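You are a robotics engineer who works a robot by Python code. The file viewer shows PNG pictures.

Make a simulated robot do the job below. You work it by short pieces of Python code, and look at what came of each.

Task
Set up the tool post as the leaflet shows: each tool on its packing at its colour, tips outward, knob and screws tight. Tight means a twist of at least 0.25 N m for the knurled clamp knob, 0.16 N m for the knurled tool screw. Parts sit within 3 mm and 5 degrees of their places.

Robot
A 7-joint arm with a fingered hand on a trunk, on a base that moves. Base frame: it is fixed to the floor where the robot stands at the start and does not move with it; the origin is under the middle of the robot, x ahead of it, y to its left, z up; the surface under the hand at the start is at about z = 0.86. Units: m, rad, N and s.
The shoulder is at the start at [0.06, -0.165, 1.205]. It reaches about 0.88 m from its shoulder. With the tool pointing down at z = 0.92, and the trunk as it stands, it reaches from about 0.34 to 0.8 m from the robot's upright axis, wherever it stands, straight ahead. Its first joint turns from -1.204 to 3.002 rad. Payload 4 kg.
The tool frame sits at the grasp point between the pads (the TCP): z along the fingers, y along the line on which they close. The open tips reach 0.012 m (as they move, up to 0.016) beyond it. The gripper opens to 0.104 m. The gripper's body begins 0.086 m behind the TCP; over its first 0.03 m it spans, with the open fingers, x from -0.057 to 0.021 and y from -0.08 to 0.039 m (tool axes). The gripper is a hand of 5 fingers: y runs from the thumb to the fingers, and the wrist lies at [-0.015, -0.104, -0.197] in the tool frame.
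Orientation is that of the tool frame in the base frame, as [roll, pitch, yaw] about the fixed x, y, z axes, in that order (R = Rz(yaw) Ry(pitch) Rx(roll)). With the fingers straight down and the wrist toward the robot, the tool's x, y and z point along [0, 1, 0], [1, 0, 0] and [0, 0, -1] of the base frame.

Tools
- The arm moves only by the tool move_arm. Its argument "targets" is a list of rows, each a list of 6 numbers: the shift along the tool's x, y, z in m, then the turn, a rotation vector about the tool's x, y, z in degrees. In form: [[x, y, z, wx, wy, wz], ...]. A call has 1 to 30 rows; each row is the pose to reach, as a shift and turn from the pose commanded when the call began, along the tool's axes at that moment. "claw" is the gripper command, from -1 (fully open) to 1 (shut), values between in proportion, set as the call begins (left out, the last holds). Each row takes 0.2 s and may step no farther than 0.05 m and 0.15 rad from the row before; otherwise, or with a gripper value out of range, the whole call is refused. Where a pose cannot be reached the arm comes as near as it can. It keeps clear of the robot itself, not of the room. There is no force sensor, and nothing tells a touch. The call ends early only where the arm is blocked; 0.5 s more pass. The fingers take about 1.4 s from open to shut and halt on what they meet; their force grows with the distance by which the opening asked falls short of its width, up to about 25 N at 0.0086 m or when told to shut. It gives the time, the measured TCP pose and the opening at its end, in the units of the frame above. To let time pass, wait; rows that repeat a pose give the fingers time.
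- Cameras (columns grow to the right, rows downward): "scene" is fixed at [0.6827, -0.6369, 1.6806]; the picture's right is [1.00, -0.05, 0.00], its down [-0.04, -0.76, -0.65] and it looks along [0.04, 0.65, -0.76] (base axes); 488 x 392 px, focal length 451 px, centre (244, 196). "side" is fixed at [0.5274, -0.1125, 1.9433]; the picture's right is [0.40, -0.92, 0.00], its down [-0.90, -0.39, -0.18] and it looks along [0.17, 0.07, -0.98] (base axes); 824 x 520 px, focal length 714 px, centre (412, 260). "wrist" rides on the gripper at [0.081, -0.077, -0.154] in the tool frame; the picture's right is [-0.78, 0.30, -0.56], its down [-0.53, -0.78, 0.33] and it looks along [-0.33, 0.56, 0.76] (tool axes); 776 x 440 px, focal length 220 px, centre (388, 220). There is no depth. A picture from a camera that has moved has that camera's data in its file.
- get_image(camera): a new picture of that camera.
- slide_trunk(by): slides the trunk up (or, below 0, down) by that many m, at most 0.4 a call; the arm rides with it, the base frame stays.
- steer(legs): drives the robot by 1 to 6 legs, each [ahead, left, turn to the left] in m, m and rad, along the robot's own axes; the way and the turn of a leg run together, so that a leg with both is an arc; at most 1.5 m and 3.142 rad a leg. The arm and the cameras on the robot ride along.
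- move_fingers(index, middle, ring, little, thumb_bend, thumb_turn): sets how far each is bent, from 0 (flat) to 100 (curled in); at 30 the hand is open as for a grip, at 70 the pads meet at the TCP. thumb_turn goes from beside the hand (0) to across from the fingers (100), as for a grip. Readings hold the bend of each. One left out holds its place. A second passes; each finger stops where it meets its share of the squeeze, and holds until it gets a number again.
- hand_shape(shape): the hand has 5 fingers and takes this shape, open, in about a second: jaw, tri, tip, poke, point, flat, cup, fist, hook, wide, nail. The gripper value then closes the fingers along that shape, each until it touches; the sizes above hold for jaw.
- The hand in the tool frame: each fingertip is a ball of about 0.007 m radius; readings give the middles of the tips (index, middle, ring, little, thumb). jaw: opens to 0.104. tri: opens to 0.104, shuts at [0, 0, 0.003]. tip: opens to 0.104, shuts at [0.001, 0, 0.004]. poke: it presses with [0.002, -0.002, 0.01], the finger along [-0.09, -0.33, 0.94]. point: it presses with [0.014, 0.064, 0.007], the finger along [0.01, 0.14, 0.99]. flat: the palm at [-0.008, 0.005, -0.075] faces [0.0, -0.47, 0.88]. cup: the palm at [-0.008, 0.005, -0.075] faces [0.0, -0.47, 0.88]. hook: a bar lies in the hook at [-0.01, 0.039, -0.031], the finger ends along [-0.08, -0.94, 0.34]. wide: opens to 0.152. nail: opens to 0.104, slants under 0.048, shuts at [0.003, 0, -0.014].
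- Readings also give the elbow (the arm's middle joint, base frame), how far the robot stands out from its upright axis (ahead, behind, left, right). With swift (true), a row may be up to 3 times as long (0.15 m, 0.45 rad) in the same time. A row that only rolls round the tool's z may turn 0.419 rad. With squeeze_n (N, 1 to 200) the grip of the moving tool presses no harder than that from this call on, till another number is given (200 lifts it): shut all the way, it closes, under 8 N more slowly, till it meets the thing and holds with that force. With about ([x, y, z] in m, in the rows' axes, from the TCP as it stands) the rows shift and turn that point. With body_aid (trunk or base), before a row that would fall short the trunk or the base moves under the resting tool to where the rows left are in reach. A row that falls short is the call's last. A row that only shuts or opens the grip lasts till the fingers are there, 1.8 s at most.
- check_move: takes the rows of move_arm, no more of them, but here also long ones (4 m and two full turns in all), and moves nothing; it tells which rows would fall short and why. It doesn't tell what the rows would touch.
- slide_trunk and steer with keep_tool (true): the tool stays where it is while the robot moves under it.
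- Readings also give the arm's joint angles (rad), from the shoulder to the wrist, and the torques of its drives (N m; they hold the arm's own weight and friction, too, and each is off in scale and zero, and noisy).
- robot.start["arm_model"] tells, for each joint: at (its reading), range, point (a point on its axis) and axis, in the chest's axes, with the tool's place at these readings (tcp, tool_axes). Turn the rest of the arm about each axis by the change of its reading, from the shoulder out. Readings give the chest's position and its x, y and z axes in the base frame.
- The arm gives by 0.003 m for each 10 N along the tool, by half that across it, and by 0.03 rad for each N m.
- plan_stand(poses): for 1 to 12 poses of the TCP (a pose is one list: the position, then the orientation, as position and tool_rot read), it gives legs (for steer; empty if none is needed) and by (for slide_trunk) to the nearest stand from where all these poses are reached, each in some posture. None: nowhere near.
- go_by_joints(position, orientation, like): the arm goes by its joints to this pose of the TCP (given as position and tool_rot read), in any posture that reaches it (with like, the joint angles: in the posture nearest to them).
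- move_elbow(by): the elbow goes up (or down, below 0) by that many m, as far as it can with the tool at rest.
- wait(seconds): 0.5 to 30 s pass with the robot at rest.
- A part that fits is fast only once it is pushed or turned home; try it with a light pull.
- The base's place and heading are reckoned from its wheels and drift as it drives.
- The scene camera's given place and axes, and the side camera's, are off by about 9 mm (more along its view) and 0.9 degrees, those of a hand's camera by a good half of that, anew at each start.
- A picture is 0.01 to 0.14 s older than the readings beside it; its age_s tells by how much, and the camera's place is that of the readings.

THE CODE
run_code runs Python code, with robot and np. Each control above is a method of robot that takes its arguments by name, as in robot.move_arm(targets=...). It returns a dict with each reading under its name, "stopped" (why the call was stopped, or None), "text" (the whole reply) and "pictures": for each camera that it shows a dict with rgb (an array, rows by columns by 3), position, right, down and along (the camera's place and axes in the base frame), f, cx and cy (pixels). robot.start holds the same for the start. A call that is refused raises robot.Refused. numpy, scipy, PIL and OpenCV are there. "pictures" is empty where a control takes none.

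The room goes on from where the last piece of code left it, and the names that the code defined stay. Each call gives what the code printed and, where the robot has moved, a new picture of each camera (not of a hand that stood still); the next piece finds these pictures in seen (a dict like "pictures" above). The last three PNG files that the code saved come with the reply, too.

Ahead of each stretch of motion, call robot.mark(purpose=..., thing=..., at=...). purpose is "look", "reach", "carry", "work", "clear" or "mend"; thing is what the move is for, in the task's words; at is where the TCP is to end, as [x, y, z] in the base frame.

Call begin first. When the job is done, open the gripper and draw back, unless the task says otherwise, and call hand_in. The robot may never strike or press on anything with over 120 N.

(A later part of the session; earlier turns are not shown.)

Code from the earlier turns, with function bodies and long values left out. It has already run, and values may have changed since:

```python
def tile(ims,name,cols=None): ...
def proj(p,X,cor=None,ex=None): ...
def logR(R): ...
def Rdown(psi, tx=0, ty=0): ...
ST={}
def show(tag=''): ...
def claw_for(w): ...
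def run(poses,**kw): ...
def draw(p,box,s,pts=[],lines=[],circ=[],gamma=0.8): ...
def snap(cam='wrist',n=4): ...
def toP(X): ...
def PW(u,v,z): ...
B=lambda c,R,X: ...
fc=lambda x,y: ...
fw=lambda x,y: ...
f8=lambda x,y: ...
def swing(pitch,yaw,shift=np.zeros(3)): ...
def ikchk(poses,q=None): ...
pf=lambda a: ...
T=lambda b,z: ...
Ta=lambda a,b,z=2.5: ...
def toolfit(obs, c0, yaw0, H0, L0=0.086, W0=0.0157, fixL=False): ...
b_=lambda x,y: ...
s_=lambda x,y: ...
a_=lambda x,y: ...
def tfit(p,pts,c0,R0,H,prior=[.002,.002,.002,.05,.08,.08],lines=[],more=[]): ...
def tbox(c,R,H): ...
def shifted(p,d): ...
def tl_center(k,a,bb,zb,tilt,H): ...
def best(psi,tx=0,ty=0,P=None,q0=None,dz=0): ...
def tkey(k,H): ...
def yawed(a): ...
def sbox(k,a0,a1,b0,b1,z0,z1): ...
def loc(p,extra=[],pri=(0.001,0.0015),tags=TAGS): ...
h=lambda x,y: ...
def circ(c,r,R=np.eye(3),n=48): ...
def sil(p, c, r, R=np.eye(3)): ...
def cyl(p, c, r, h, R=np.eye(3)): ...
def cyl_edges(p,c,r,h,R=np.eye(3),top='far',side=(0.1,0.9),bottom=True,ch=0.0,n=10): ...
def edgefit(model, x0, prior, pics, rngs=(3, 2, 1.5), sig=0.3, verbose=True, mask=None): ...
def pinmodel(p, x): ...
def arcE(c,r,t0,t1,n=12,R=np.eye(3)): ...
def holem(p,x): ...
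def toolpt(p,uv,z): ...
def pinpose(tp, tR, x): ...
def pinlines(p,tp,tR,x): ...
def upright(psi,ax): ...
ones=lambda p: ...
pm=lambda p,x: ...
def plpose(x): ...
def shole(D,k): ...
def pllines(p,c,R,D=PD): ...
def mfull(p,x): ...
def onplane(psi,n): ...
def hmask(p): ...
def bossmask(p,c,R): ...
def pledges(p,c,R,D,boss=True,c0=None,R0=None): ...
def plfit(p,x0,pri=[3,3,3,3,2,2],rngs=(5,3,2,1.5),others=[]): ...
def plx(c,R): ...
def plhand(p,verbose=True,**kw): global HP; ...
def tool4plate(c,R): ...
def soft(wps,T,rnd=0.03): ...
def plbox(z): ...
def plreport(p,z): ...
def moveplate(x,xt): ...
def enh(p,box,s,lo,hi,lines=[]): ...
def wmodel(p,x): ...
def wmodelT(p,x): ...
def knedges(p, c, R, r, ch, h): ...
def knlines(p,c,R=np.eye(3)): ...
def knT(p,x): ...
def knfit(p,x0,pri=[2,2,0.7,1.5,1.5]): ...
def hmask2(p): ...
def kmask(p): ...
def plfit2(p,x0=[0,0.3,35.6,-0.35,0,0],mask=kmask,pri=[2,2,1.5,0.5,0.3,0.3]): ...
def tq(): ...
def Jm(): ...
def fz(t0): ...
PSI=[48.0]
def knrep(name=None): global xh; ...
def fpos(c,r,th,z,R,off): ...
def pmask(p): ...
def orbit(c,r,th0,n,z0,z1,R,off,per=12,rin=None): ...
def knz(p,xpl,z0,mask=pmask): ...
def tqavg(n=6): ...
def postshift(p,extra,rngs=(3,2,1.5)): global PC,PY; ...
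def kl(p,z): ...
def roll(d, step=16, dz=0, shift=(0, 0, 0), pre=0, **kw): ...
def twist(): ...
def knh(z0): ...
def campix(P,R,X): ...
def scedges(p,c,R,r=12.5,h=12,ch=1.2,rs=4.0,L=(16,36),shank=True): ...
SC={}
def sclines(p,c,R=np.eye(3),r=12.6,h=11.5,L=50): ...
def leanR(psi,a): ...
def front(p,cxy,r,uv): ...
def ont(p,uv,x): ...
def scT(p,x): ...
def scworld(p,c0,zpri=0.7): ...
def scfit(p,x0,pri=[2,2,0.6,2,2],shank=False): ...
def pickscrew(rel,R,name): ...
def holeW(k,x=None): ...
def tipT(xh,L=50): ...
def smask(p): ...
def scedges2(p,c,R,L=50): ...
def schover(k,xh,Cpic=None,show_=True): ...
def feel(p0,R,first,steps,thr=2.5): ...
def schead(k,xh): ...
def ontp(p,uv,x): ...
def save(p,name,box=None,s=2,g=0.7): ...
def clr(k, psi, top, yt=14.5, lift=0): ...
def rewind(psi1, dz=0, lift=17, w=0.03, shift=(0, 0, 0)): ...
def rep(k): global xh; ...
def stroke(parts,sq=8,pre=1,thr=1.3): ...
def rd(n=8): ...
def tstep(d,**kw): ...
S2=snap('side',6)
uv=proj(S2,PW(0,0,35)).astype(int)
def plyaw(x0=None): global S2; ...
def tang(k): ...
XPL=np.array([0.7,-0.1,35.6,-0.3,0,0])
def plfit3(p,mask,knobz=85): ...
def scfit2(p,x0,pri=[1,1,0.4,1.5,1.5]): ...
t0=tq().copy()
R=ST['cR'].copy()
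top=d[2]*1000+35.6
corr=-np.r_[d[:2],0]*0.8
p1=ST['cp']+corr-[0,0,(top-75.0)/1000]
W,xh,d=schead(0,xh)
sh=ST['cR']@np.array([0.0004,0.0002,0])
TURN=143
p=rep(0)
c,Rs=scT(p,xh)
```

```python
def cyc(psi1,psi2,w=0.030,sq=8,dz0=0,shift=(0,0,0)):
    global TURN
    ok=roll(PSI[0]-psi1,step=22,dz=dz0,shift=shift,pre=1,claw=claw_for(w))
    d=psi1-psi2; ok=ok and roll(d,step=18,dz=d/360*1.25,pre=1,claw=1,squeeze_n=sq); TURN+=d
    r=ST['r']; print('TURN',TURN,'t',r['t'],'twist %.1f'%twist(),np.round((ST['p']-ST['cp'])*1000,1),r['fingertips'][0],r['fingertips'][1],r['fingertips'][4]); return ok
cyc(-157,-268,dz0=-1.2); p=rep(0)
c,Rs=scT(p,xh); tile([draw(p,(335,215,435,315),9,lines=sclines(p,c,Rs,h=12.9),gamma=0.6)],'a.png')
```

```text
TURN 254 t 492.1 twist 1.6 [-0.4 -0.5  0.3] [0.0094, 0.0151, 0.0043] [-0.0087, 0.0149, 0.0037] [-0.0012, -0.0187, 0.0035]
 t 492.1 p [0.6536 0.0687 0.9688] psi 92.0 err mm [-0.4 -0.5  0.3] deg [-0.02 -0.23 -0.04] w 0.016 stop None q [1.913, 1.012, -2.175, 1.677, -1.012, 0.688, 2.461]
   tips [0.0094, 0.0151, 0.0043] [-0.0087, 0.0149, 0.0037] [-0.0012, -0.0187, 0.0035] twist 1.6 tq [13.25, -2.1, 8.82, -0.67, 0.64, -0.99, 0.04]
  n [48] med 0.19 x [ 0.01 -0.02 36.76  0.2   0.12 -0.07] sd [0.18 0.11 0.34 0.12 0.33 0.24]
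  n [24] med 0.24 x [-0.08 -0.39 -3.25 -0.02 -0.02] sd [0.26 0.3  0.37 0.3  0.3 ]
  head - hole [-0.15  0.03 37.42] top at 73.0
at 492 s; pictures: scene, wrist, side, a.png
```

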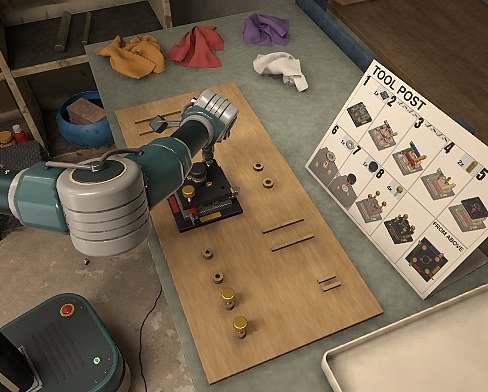

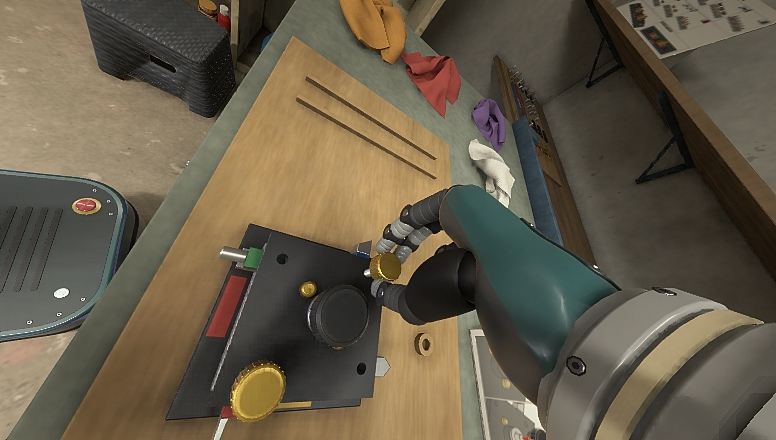

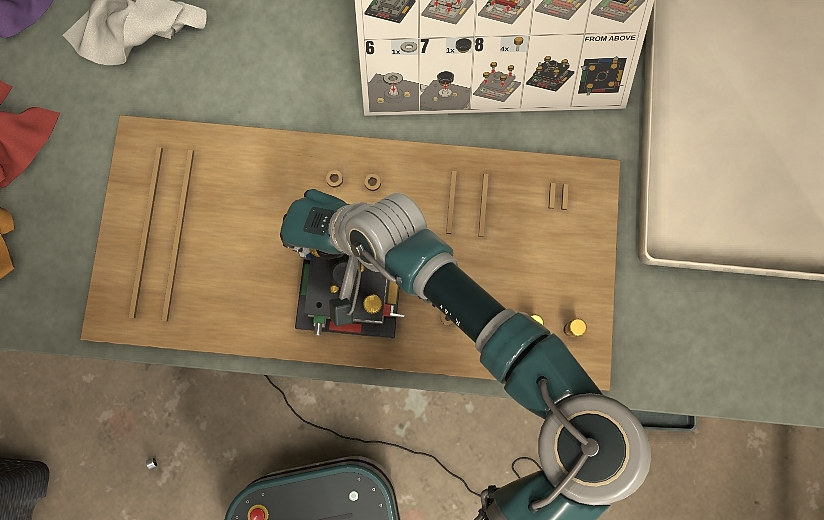

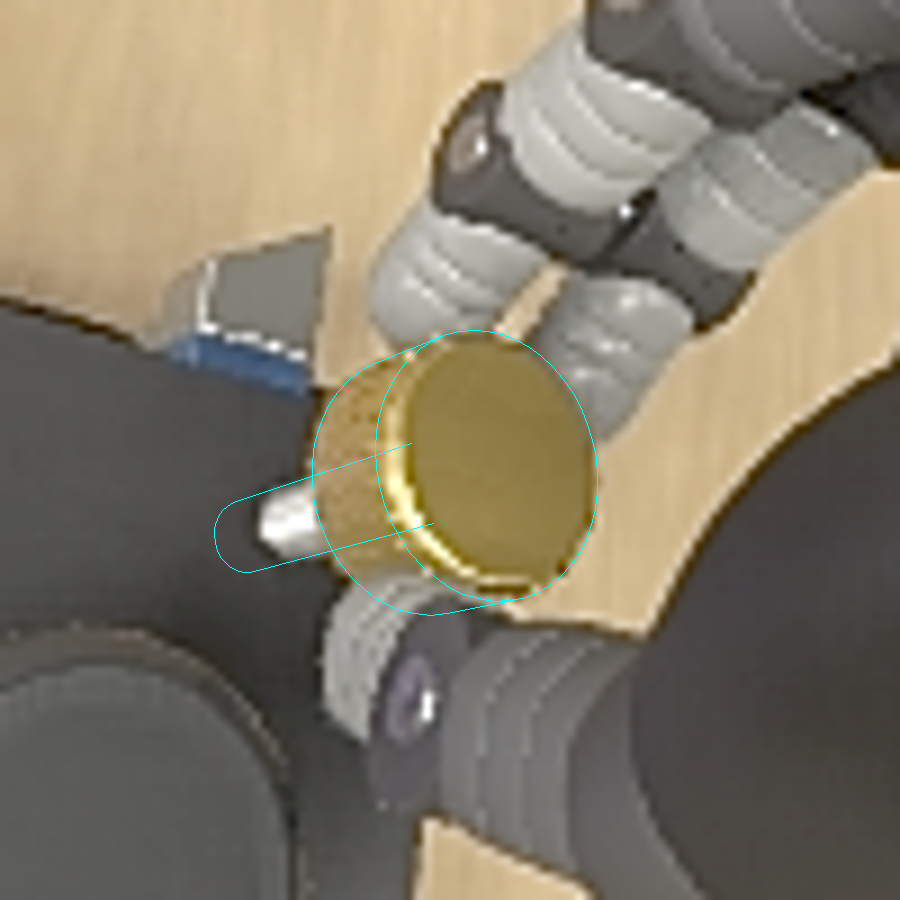

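```python
import io,contextlib
def quiet(f,*a,**k):
    with contextlib.redirect_stdout(io.StringIO()): return f(*a,**k)
def hd(k):
    global xh,W
    W=snap('wrist',3); xpl=quiet(plfit3,W,smask,80.5); xh=quiet(scfit,W,[0,0,xh[2],0,0],pri=[1.5,1.5,0.3,0.3,0.3]); c,R=scT(W,xh); h=holeW(k,xpl); top=(c-h)[2]*1000+35.6
    print('   top %.1f'%top,'head in tool',np.round(xh[:3],1),'plate',np.round(xpl[[0,1,3]],1)); return top
for i in range(6):
    ok=cyc(-157,-268); top=hd(0)
    if not ok or twist()>2.6 or np.hypot(*xh[:2])>2: break
show()
```

```text
TURN 365 t 497.9 twist 1.3 [-0.7  0.2  0. ] [0.0092, 0.0156, 0.0037] [-0.0084, 0.0168, 0.0043] [-0.0009, -0.0159, 0.003]
   top 72.4 head in tool [-0.4  0.7 -3.4] plate [1.2 0.7 0.3]
TURN 476 t 503.8 twist 0.3 [ 0.1 -0.1  0.8] [0.0085, 0.0143, 0.0047] [-0.0091, 0.0146, 0.0044] [-0.0006, -0.0171, 0.0028]
   top 72.3 head in tool [ 0.3  0.3 -3.5] plate [0.8 1.2 0.4]
TURN 587 t 509.9 twist 0.3 [ 1.3 -1.4  0.5] [0.0084, 0.0157, 0.0042] [-0.0076, 0.0147, 0.0043] [0.0001, -0.0172, 0.0034]
   top 69.5 head in tool [ 0.8  0.2 -3.6] plate [-0.1  1.1  0.7]
TURN 698 t 515.8 twist 0.7 [ 1.2  0.5 -0.9] [0.0087, 0.0161, 0.0044] [-0.009, 0.0159, 0.0041] [-0.0009, -0.0167, 0.0034]
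   top 68.8 head in tool [ 0.1  0.7 -3.8] plate [0.6 0.2 0.7]
TURN 809 t 521.7 twist 0.2 [-1.8  0.9  0.5] [0.0091, 0.0156, 0.0038] [-0.0094, 0.0164, 0.0038] [-0.0004, -0.0174, 0.0039]
   top 71.9 head in tool [ 0.5 -0.1 -3.8] plate [0.6 0.9 0.4]
TURN 920 t 527.5 twist 0.4 [0.7 0.8 0.3] [0.0092, 0.0165, 0.0041] [-0.0095, 0.0155, 0.0043] [-0.0006, -0.0171, 0.0029]
   top 69.9 head in tool [ 0.4  0.5 -3.9] plate [0.3 1.  0.1]
 t 527.5 p [0.6547 0.07   0.9665] psi 91.9 err mm [0.7 0.8 0.3] deg [ 0.03 -0.06  0.08] w 0.0158 stop None q [1.894, 1.014, -2.155, 1.672, -1.025, 0.693, 2.466]
at 528 s; pictures: scene, wrist, side
```

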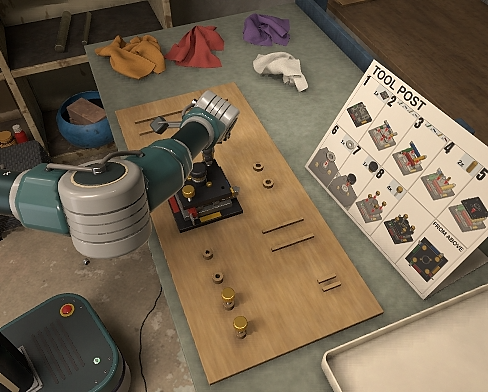

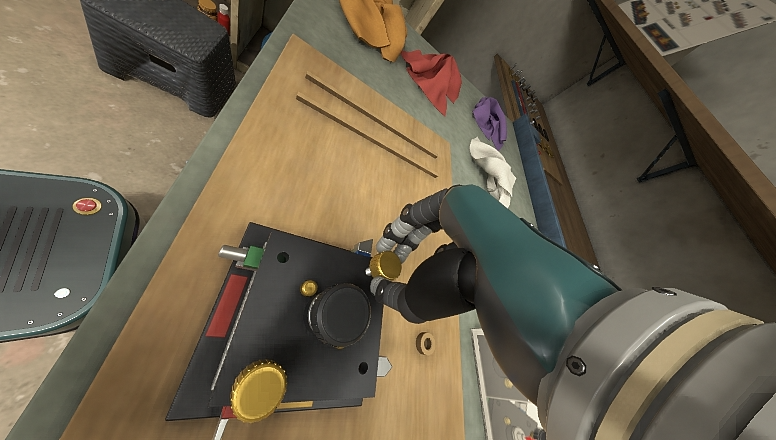

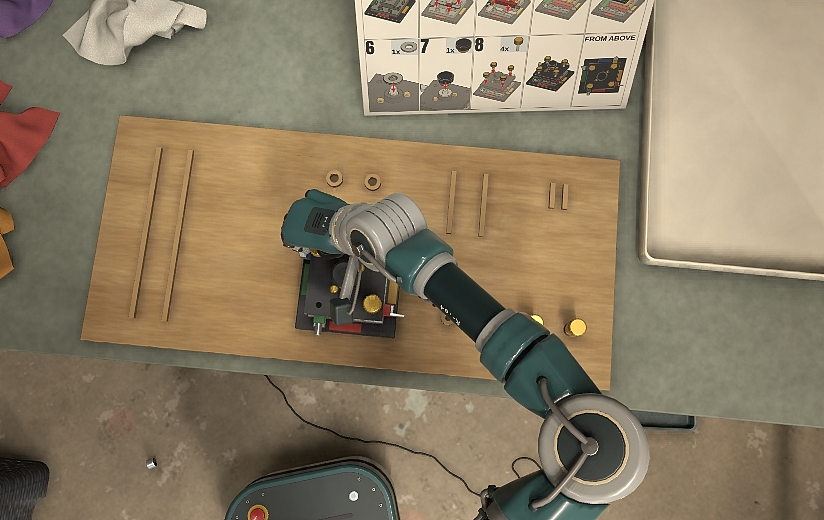

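```python
def back(psi1,w=0.030,dz0=0,shift=(0,0,0)): return roll(PSI[0]-psi1,step=22,dz=dz0,shift=shift,pre=1,claw=claw_for(w))
def stroke2(parts,**k):
    global TURN
    a=PSI[0]; st=stroke(parts,**k); TURN+=a-PSI[0]; print('TURN',TURN,'seat' if st else 'free'); return st
back(-157); st=stroke2([66,45],thr=2.4)
if not st:
    back(-157); st=stroke2([45,22],thr=2.4)
xh[2]=-3.1; p=rep(0)
c,Rs=scT(p,xh); tile([draw(p,(335,215,435,315),9,lines=sclines(p,c,Rs,h=12.9),gamma=0.6)],'a.png')
```

```text
psi -223 twist 1.1 lag -0.16 tq7 0.03 w 0.0190 [0.4 1.1 0.4] [0.0102, 0.0154, 0.0043] [-0.0088, 0.0145, 0.0028] [-0.0004, -0.0183, 0.0034]
psi -268 twist 1.0 lag -0.08 tq7 0.02 w 0.0168 [-0.2  0.5 -0.2] [0.0089, 0.0152, 0.0041] [-0.0077, 0.0151, 0.0032] [-0.0004, -0.0183, 0.0034]
TURN 1031 free
psi -202 twist 0.1 lag -0.07 tq7 0.01 w 0.0180 [ 0.8 -0.4  0.6] [0.0088, 0.0153, 0.0046] [-0.0098, 0.0162, 0.0034] [-0.0006, -0.0168, 0.0032]
psi -224 twist 1.6 lag 0.16 tq7 0.02 w 0.0182 [ 0.4 -0.3 -0.3] [0.0088, 0.0153, 0.0046] [-0.0098, 0.0162, 0.0034] [-0.0021, -0.0169, 0.0033]
TURN 1098 free
 t 540.6 p [0.6544 0.0689 0.9652] psi 136.2 err mm [ 0.4 -0.3 -0.3] deg [ 0.21 -0.   -0.16] w 0.0182 stop None q [1.702, 0.845, -1.932, 1.312, -0.759, 1.258, 1.6]
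   tips [0.0088, 0.0153, 0.0046] [-0.0098, 0.0162, 0.0034] [-0.0021, -0.0169, 0.0033] twist 1.6 tq [15.83, 0.16, 8.87, -0.6, 1.46, -0.17, 0.02]
  n [45] med 0.11 x [ 0.28  0.55 35.43 -0.07 -0.02 -0.11] sd [0.14 0.24 0.4  0.16 0.25 0.33]
  n [23] med 0.33 x [-0.9   0.7  -3.3  -0.02 -0.01] sd [0.38 0.4  0.56 0.3  0.3 ]
  head - hole [-0.04  0.51 34.12] top at 69.7
at 541 s; pictures: scene, wrist, side, a.png
```

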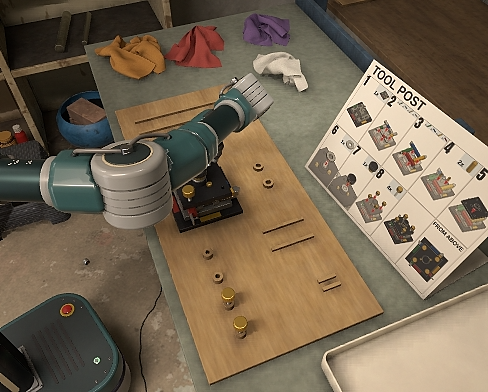

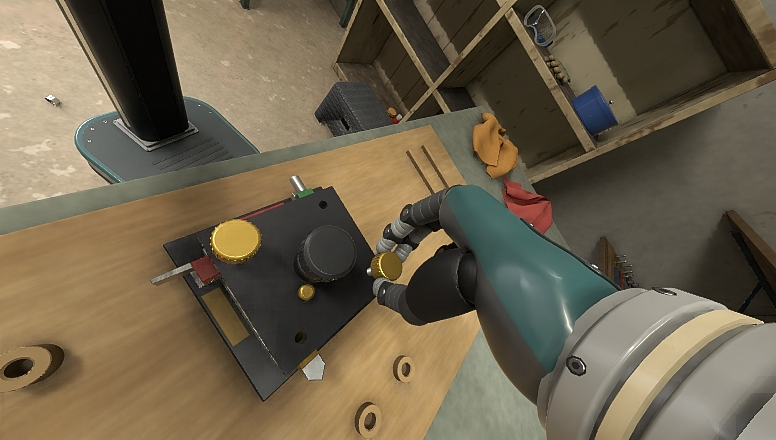

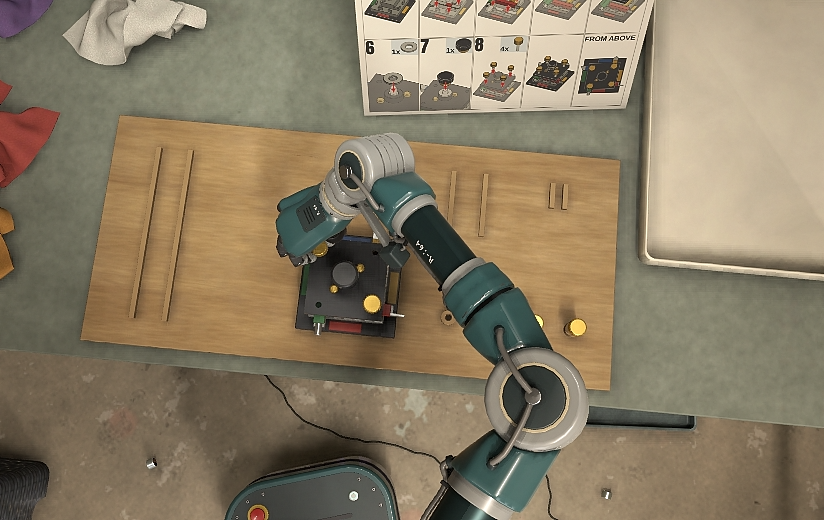

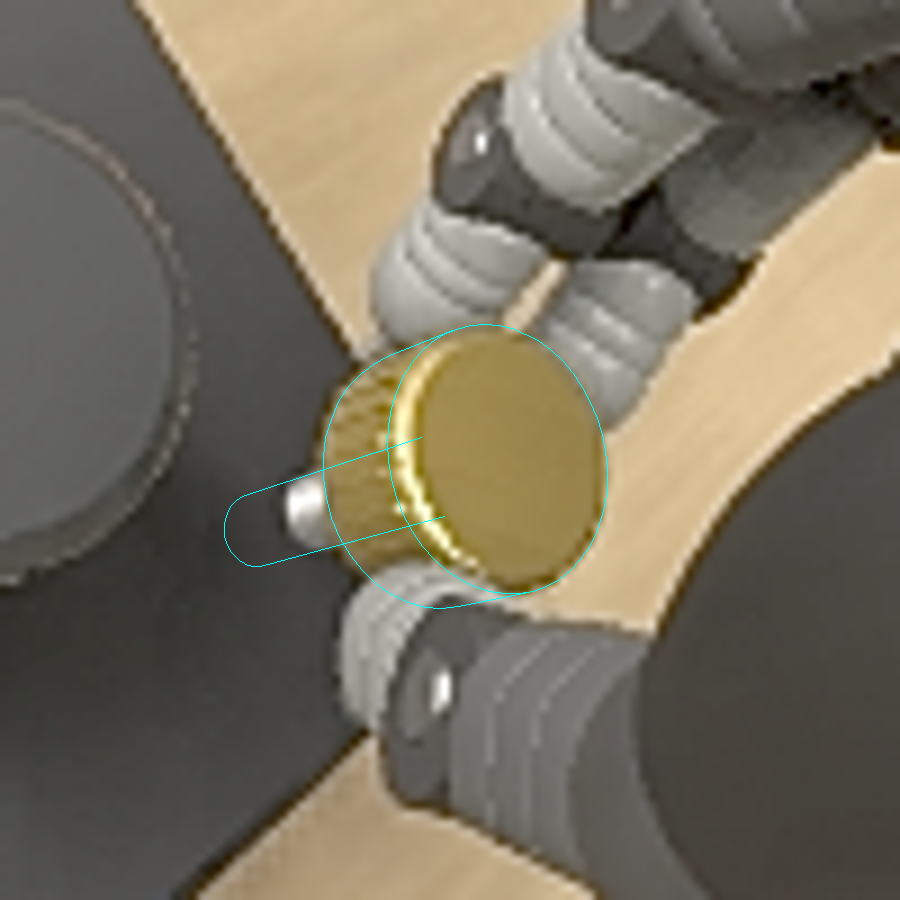

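```python
tstep(14,pre=1,claw=1,squeeze_n=25,shift=tang(0)*0.0004); W1=snap('wrist',4); l,t=tstep(8); W2=snap('wrist',4)
xs=plyaw(XPL)
tile([draw(W1,(355,240,415,295),14,gamma=0.6),draw(W2,(355,240,415,295),14,gamma=0.6)],'a.png')
```

```text
psi -238 twist 3.1 lag 0.29 tq7 0.14 w 0.0133 [-0.4 -0.8  0.3] [0.0092, 0.0122, 0.0041] [-0.0087, 0.0157, 0.0041] [-0.0029, -0.0151, 0.0023]
psi -246 twist 2.6 lag 0.38 tq7 0.17 w 0.0134 [-0.8 -0.9  0.3] [0.0081, 0.0122, 0.0041] [-0.0087, 0.0157, 0.0041] [-0.0029, -0.0151, 0.0023]
  n [110] med 0.41 x [ 0.5   0.4  35.6  -0.99  0.   -0.  ] sd [0.18 0.16 0.01 0.19 0.01 0.01]
  n [111] med 0.41 x [ 0.38  0.46 35.6  -0.97  0.   -0.  ] sd [0.18 0.16 0.01 0.19 0.01 0.01]
at 543 s; pictures: scene, wrist, side, a.png
```

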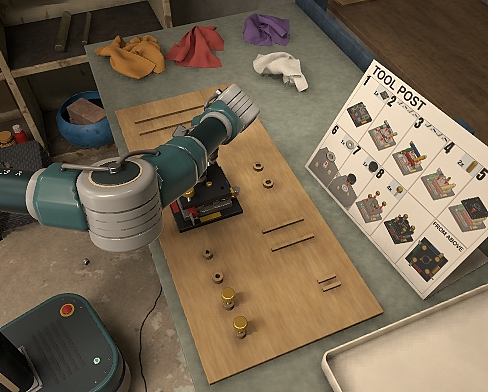

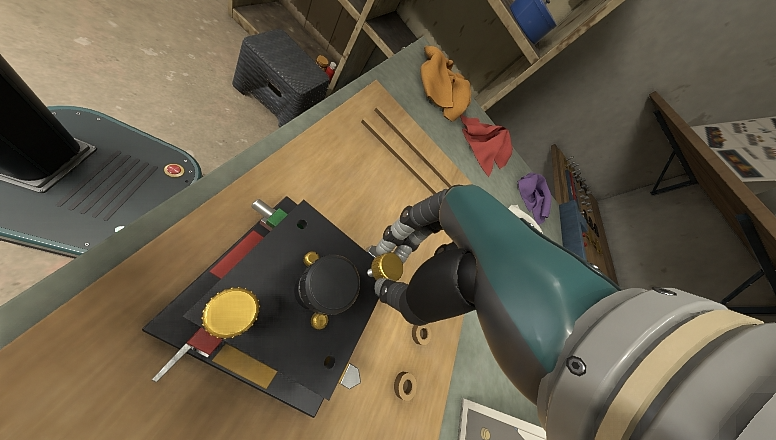

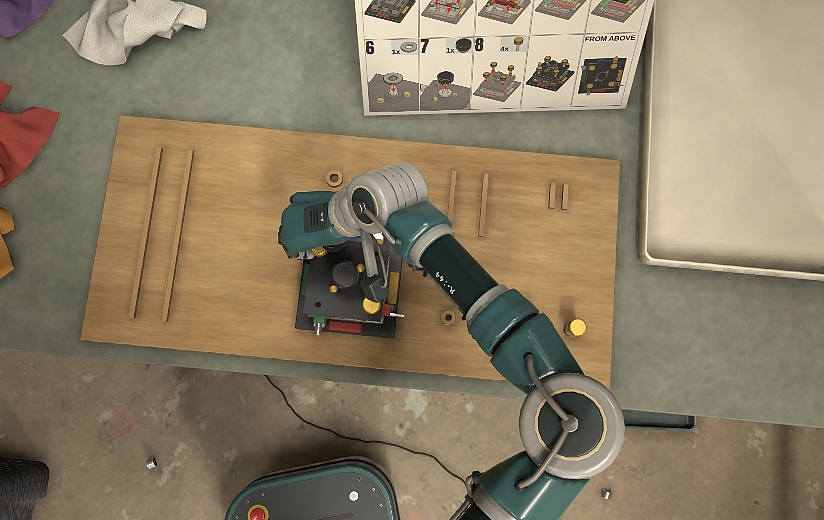

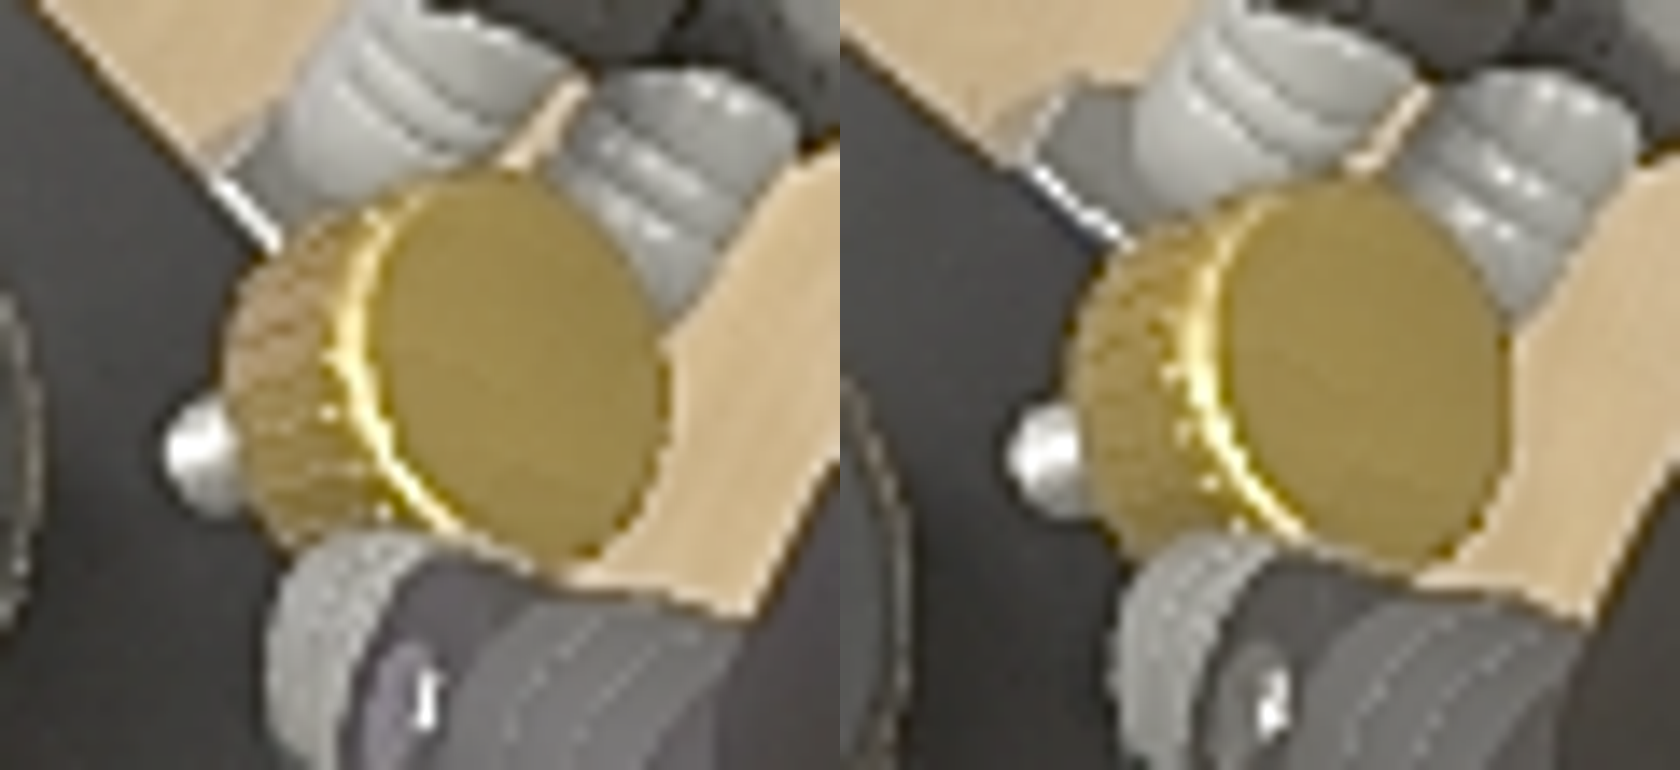

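```python
tstep(8,shift=tang(0)*0.0004); W1=snap('wrist',4); l,t=tstep(8); W2=snap('wrist',4)
xs=plyaw(XPL)
tile([draw(W1,(355,240,415,295),14,gamma=0.6),draw(W2,(355,240,415,295),14,gamma=0.6)],'a.png')
```

```text
psi -254 twist 2.8 lag 0.42 tq7 0.34 w 0.0139 [-0.  -1.1  0.2] [0.0081, 0.0122, 0.0041] [-0.0087, 0.0157, 0.0041] [-0.0031, -0.0166, 0.0022]
psi -262 twist 2.6 lag 0.46 tq7 0.40 w 0.0139 [ 0.1 -0.7  0.1] [0.0081, 0.0122, 0.0041] [-0.0091, 0.0151, 0.0028] [-0.0031, -0.0166, 0.0022]
  n [107] med 0.48 x [ 0.24  0.6  35.6  -1.65  0.   -0.  ] sd [0.2  0.15 0.01 0.23 0.01 0.01]
  n [106] med 0.43 x [ 0.32  0.6  35.6  -1.6   0.   -0.  ] sd [0.19 0.16 0.01 0.24 0.01 0.01]
at 544 s; pictures: scene, wrist, side, a.png
```

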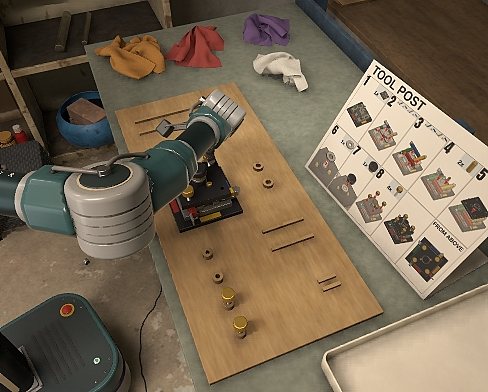

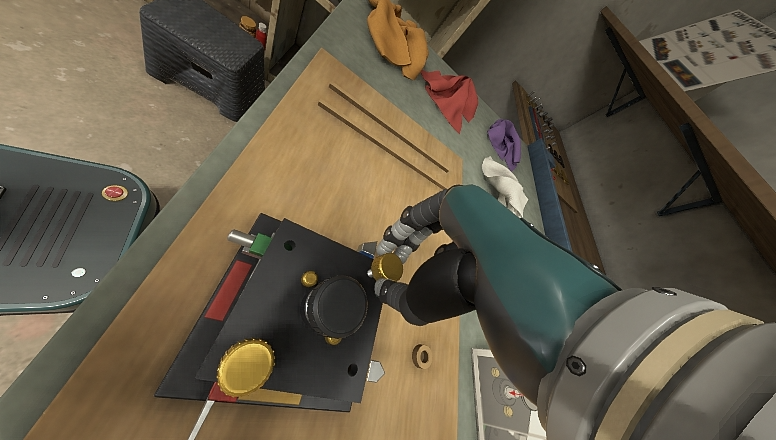

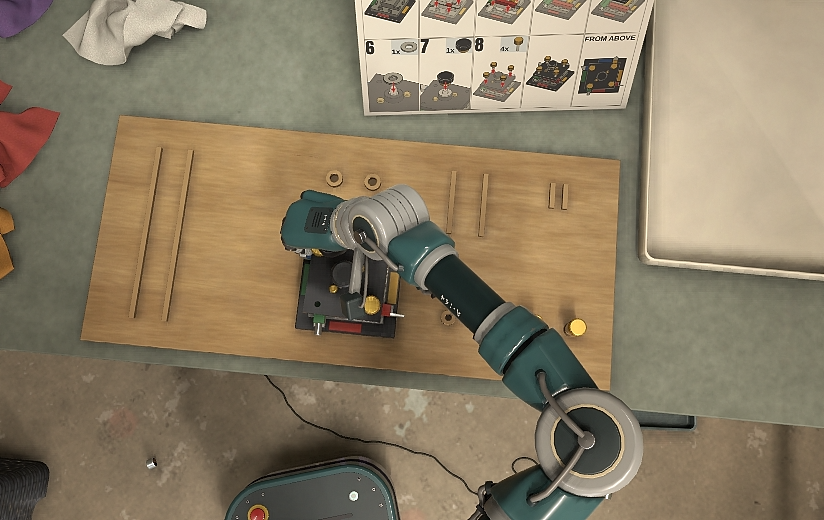

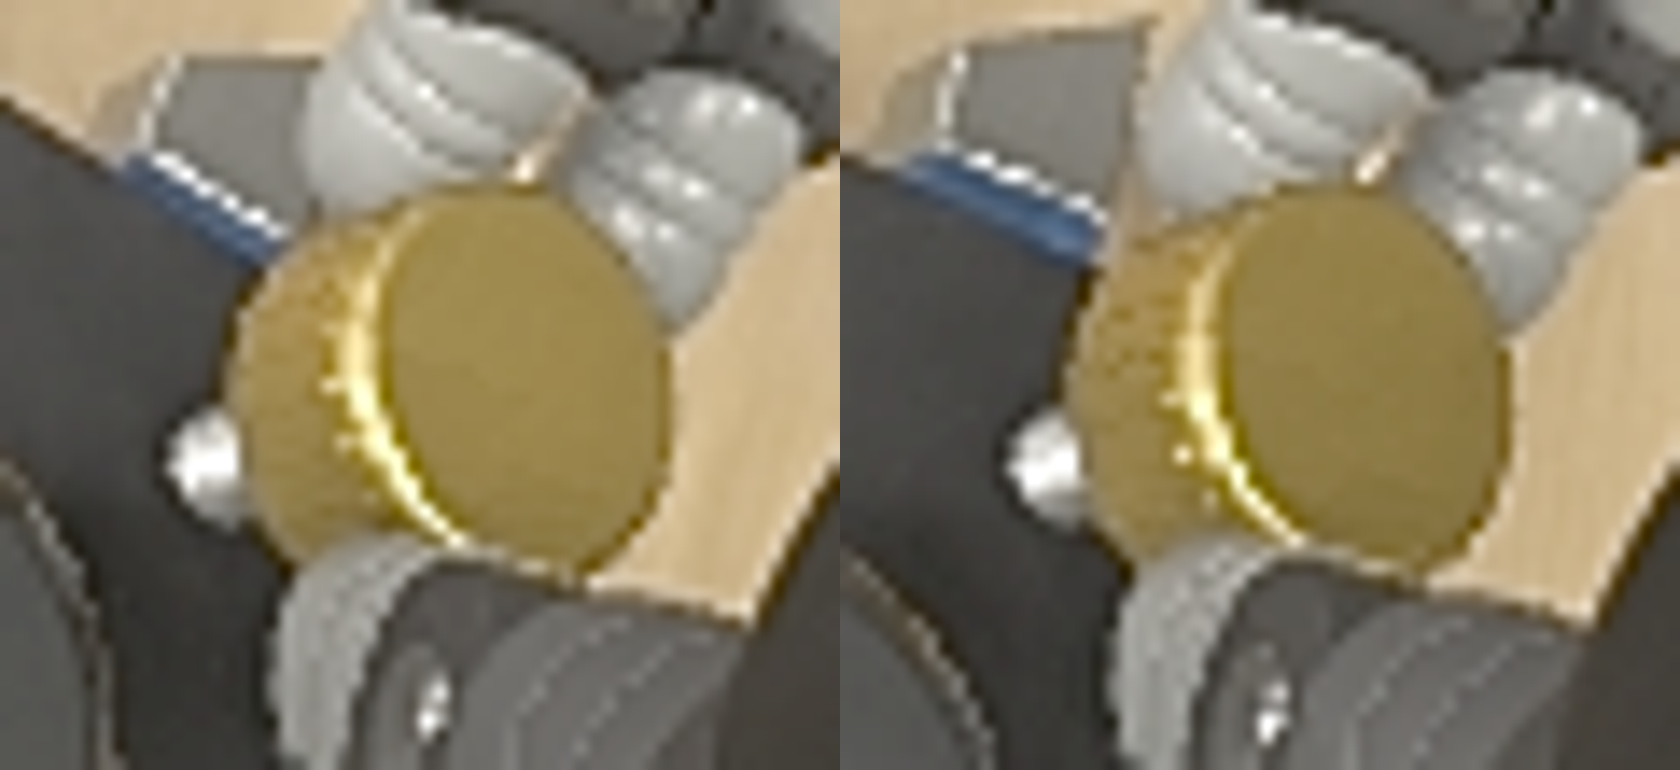

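```python
DONE=[2,0]
def steps(path):
    P=[(ST['cp'],ST['cR'])]+list(path); return max(np.linalg.norm(logR(P[i][1].T@P[i+1][1])) for i in range(len(P)-1)), max(np.linalg.norm(P[i][0]-P[i+1][0]) for i in range(len(P)-1))
def softmin(wps,T0,rnd=0.03):
    for T in range(T0,60):
        path=soft(wps,T,rnd); a,b=steps(path)
        if a<0.147 and b<0.045: return path
g0=ST['cp'].copy(); R0=ST['cR'].copy()
robot.mark(purpose='clear',thing='second tool screw',at=[float(v) for v in g0+[0,0,0.02]])
run([(g0,R0),(g0+[0,0,0.006],R0),(g0+[0,0,0.02],R0)],claw=claw_for(0.030),squeeze_n=14)
R=Rdown(-140); hv=SC[3]+[0,0,0.017]
robot.mark(purpose='reach',thing='third tool screw',at=[float(v) for v in SC[3]-[0,0,0.003]])
path=softmin([(PW(38,32,108),Rdown(-255)),(PW(10,-100,104),Rdown(-205)),(hv+[0,0.012,0.018],Rdown(-146)),(hv,R)],14,rnd=0.02)
print(len(path),np.round([toP(a) for a,b in path]).tolist())
run(path,claw=claw_for(0.036)); show(); PSI[0]=-140
W=snap('wrist',6); c,rel=scworld(W,SC[3]); print(c)
xs=plyaw(XPL); postshift(S2,plbox(36))
tile([draw(W,(315,215,435,335),8,lines=cyl(W,c,0.0125,0.0129,np.eye(3)),gamma=0.6),draw(S2,(uv[0]-70,uv[1]-65,uv[0]+70,uv[1]+72),7,lines=pllines(S2,*plpose(xs)),gamma=0.6)],'a.png')
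```

```text
27 [[37.0, 42.0, 89.0], [37.0, 41.0, 92.0], [37.0, 39.0, 96.0], [37.0, 35.0, 100.0], [37.0, 30.0, 105.0], [36.0, 22.0, 108.0], [34.0, 11.0, 107.0], [31.0, -3.0, 107.0], [27.0, -19.0, 106.0], [23.0, -37.0, 106.0], [19.0, -57.0, 105.0], [15.0, -78.0, 105.0], [10.0, -100.0, 103.0], [4.0, -122.0, 98.0], [-2.0, -145.0, 92.0], [-7.0, -167.0, 86.0], [-13.0, -188.0, 81.0], [-18.0, -206.0, 76.0], [-22.0, -223.0, 72.0], [-26.0, -237.0, 68.0], [-29.0, -248.0, 65.0], [-31.0, -257.0, 61.0], [-33.0, -264.0, 56.0], [-34.0, -268.0, 52.0], [-35.0, -270.0, 48.0], [-35.0, -272.0, 45.0], [-35.0, -273.0, 44.0]]
 t 551.5 p [ 0.6743 -0.2539  0.9413] psi -140.2 err mm [ 0.4  0.5 -0.5] deg [-0.21 -0.34  0.25] w 0.0368 stop None q [1.772, 1.23, -2.065, 1.422, -1.424, 1.929, 0.049]
  n [30] med 0.22 x [ 675.36 -256.96  924.79] sd [0.41 0.16 0.63]
  head top in tool [ 3.1 -0.3 16.3]
[ 0.6754 -0.257   0.9248]
  n [106] med 0.35 x [ 0.33  0.41 35.6  -1.69  0.   -0.  ] sd [0.15 0.16 0.01 0.19 0.01 0.01]
  n [106] med 0.36 x [ 0.32  0.46 35.6  -1.7   0.   -0.  ] sd [0.15 0.15 0.01 0.19 0.01 0.01]
126 [0.26 0.25 0.05] med 0.2397271310638918
at 551 s; pictures: scene, wrist, side, a.png
```

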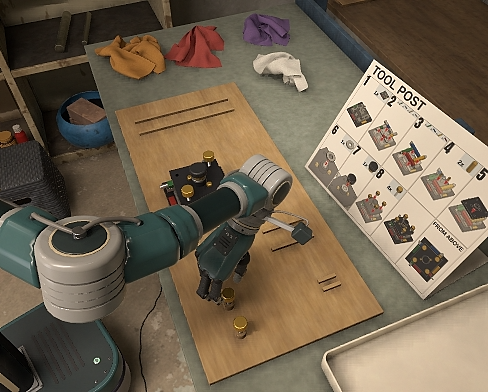

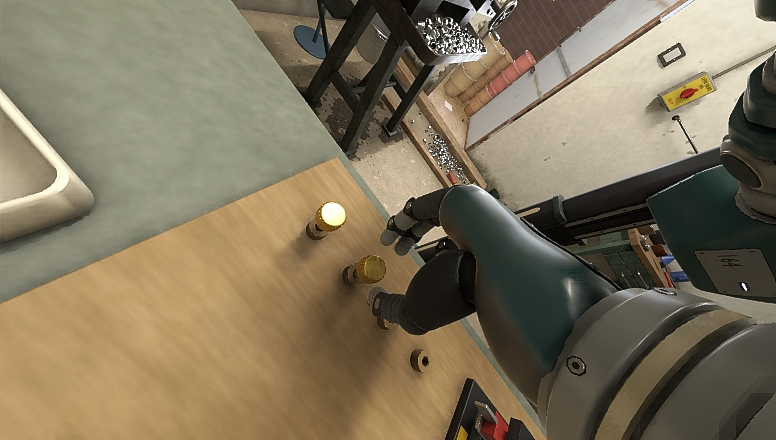

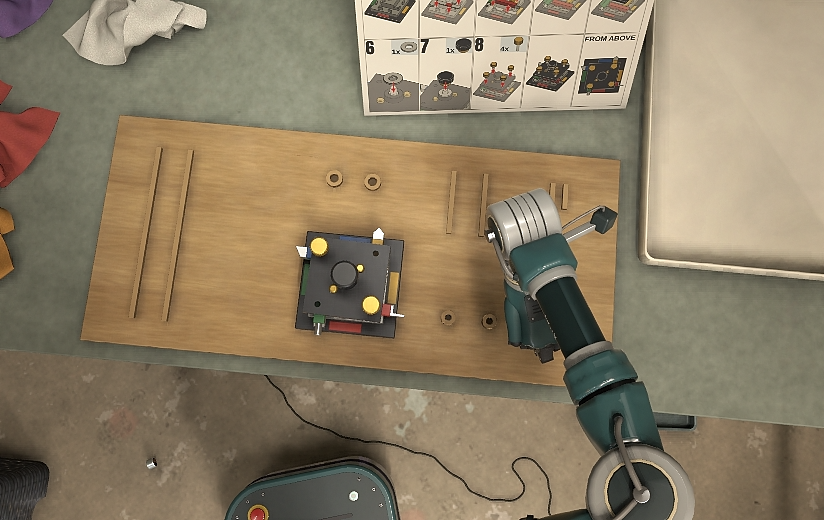

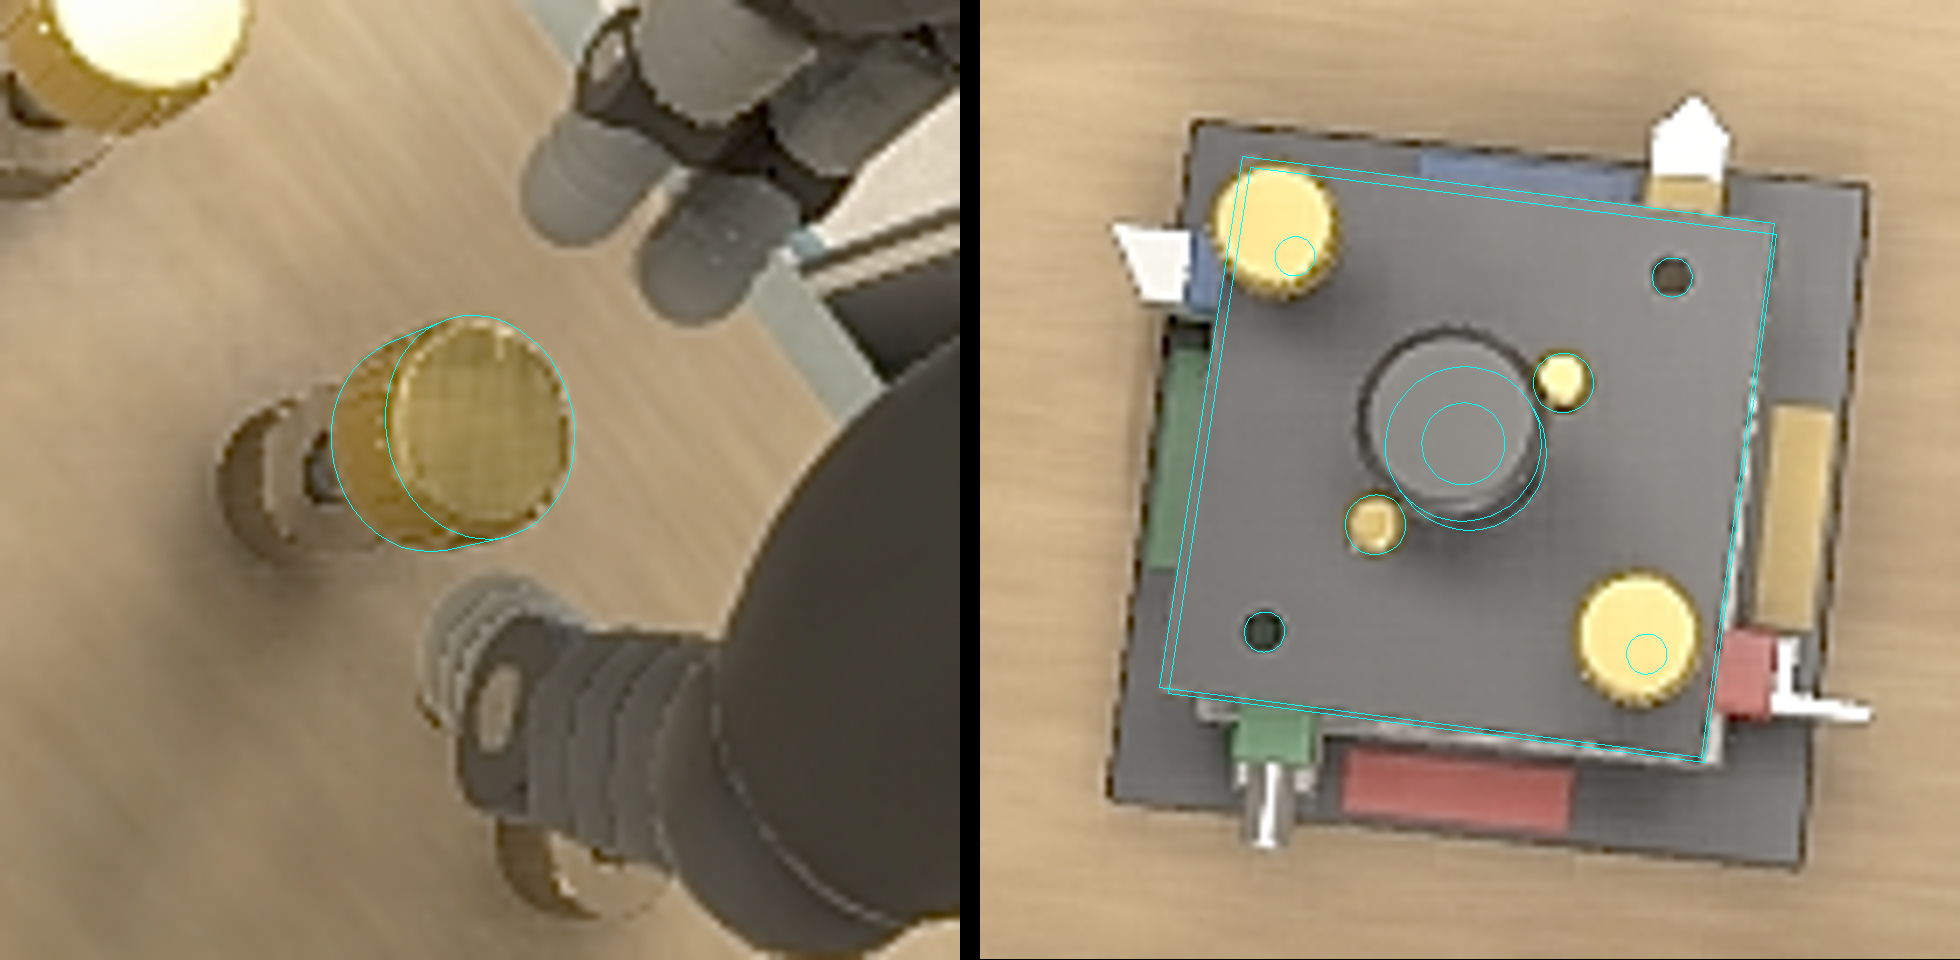

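```python
XPL=np.array([0.3,0.45,35.6,-1.7,0,0]); HOLE=1
pickscrew(rel,R,'third tool screw')
W=snap('wrist',6); xh=scfit2(W,[0.3,0.2,-2.8,0,0]); c,Rs=scT(W,xh)
tile([draw(W,(335,235,415,300),12,lines=sclines(W,c,Rs,h=12.9),gamma=0.6)],'a.png')
print([ (q,round(clr(1,q,73.8),1)) for q in (-25,-30,-35,-40,-45,-50,-60)])
```

```text
t 553.9 p [ 0.6757 -0.2554  0.9216] psi -140.2 err mm [-0.7  1.  -1.2] deg [-0.21 -0.23  0.25] w 0.0182 stop None q [1.73, 1.218, -2.07, 1.4, -1.429, 1.881, 0.037]
[[0.0094, 0.0155, 0.004], [-0.0082, 0.015, 0.0042], [-0.0253, -0.0069, -0.0576], [-0.0354, -0.0076, -0.0655], [0.0001, -0.0186, 0.0024]]
 t 555.2 p [ 0.6761 -0.2554  0.9528] psi -140.2 err mm [-0.3  1.   0. ] deg [-0.21 -0.23  0.25] w 0.0164 stop None q [1.782, 1.239, -2.04, 1.421, -1.433, 1.96, 0.044]
[[0.0081, 0.0148, 0.0046], [-0.0089, 0.0138, 0.0042], [-0.0247, -0.0051, -0.0657], [-0.0367, -0.0048, -0.0708], [0.0001, -0.0186, 0.0024]]
  n [36] med 0.19 x [ 0.88 -1.73 -2.67 -0.79 -0.07] sd [0.29 0.39 0.44 0.6  0.45]
[(-25, np.float64(1.2)), (-30, np.float64(2.8)), (-35, np.float64(4.8)), (-40, np.float64(4.8)), (-45, np.float64(4.3)), (-50, np.float64(4.2)), (-60, np.float64(4.9))]
at 555 s; pictures: scene, wrist, side, a.png
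```

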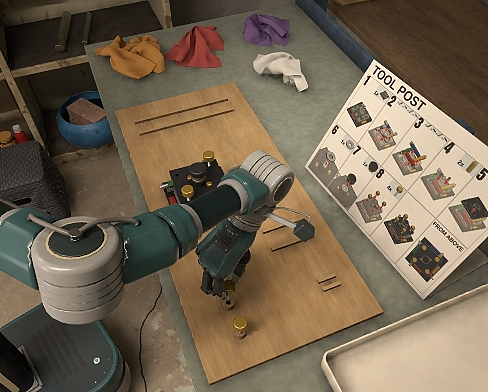

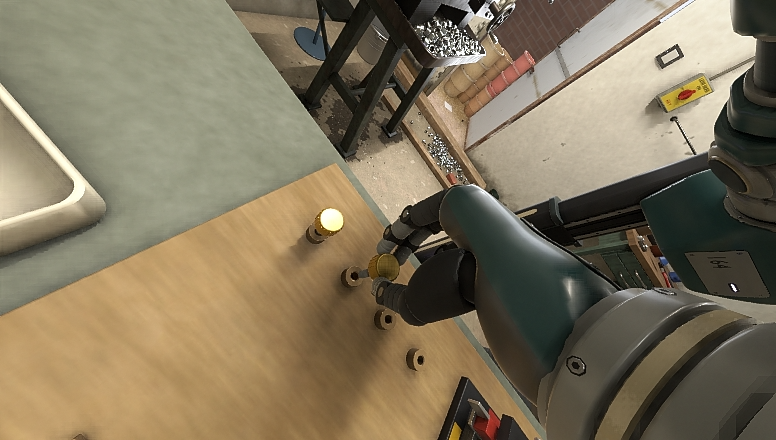

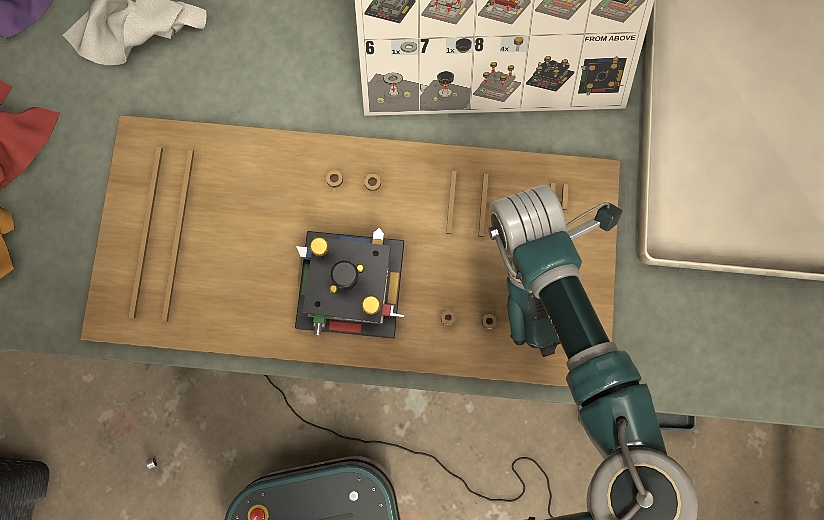

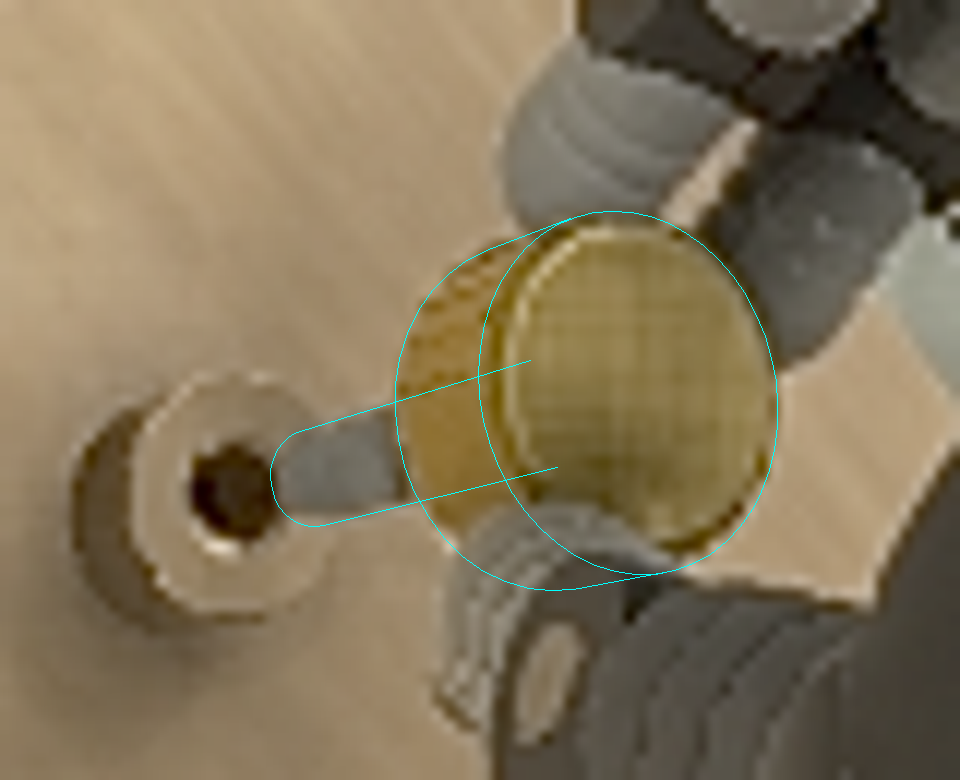

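```python
for z0 in (-2.8,-1.0): x_=scfit2(W,[0.3,-1,z0,0,0],pri=[2,2,3,2,2])
Cp=snap('scene',8); 
for z0 in (-2.7,-0.7):
    x_=quiet(scfit2,W,[0.3,-1,z0,0,0],pri=[2,2,0.05,2,2]); print(np.round(x_,2))
c,Rs=scT(W,xh); u=proj(Cp,c).astype(int); print(u)
tile([draw(Cp,(u[0]-15,u[1]-12,u[0]+15,u[1]+24),26,lines=sclines(Cp,c,Rs,h=12.9),gamma=0.6)],'a.png')
```

```text
n [37] med 0.18 x [ 0.63 -1.54 -2.23 -0.76  0.02] sd [0.61 0.67 1.13 0.62 0.47]
  n [37] med 0.18 x [ 0.48 -1.38 -1.9  -0.72  0.04] sd [0.61 0.68 1.13 0.63 0.47]
[ 0.87 -1.75 -2.7  -0.82 -0.04]
[-0.13 -0.66 -0.7  -0.36  0.17]
[229 285]
at 555 s; pictures: a.png
```

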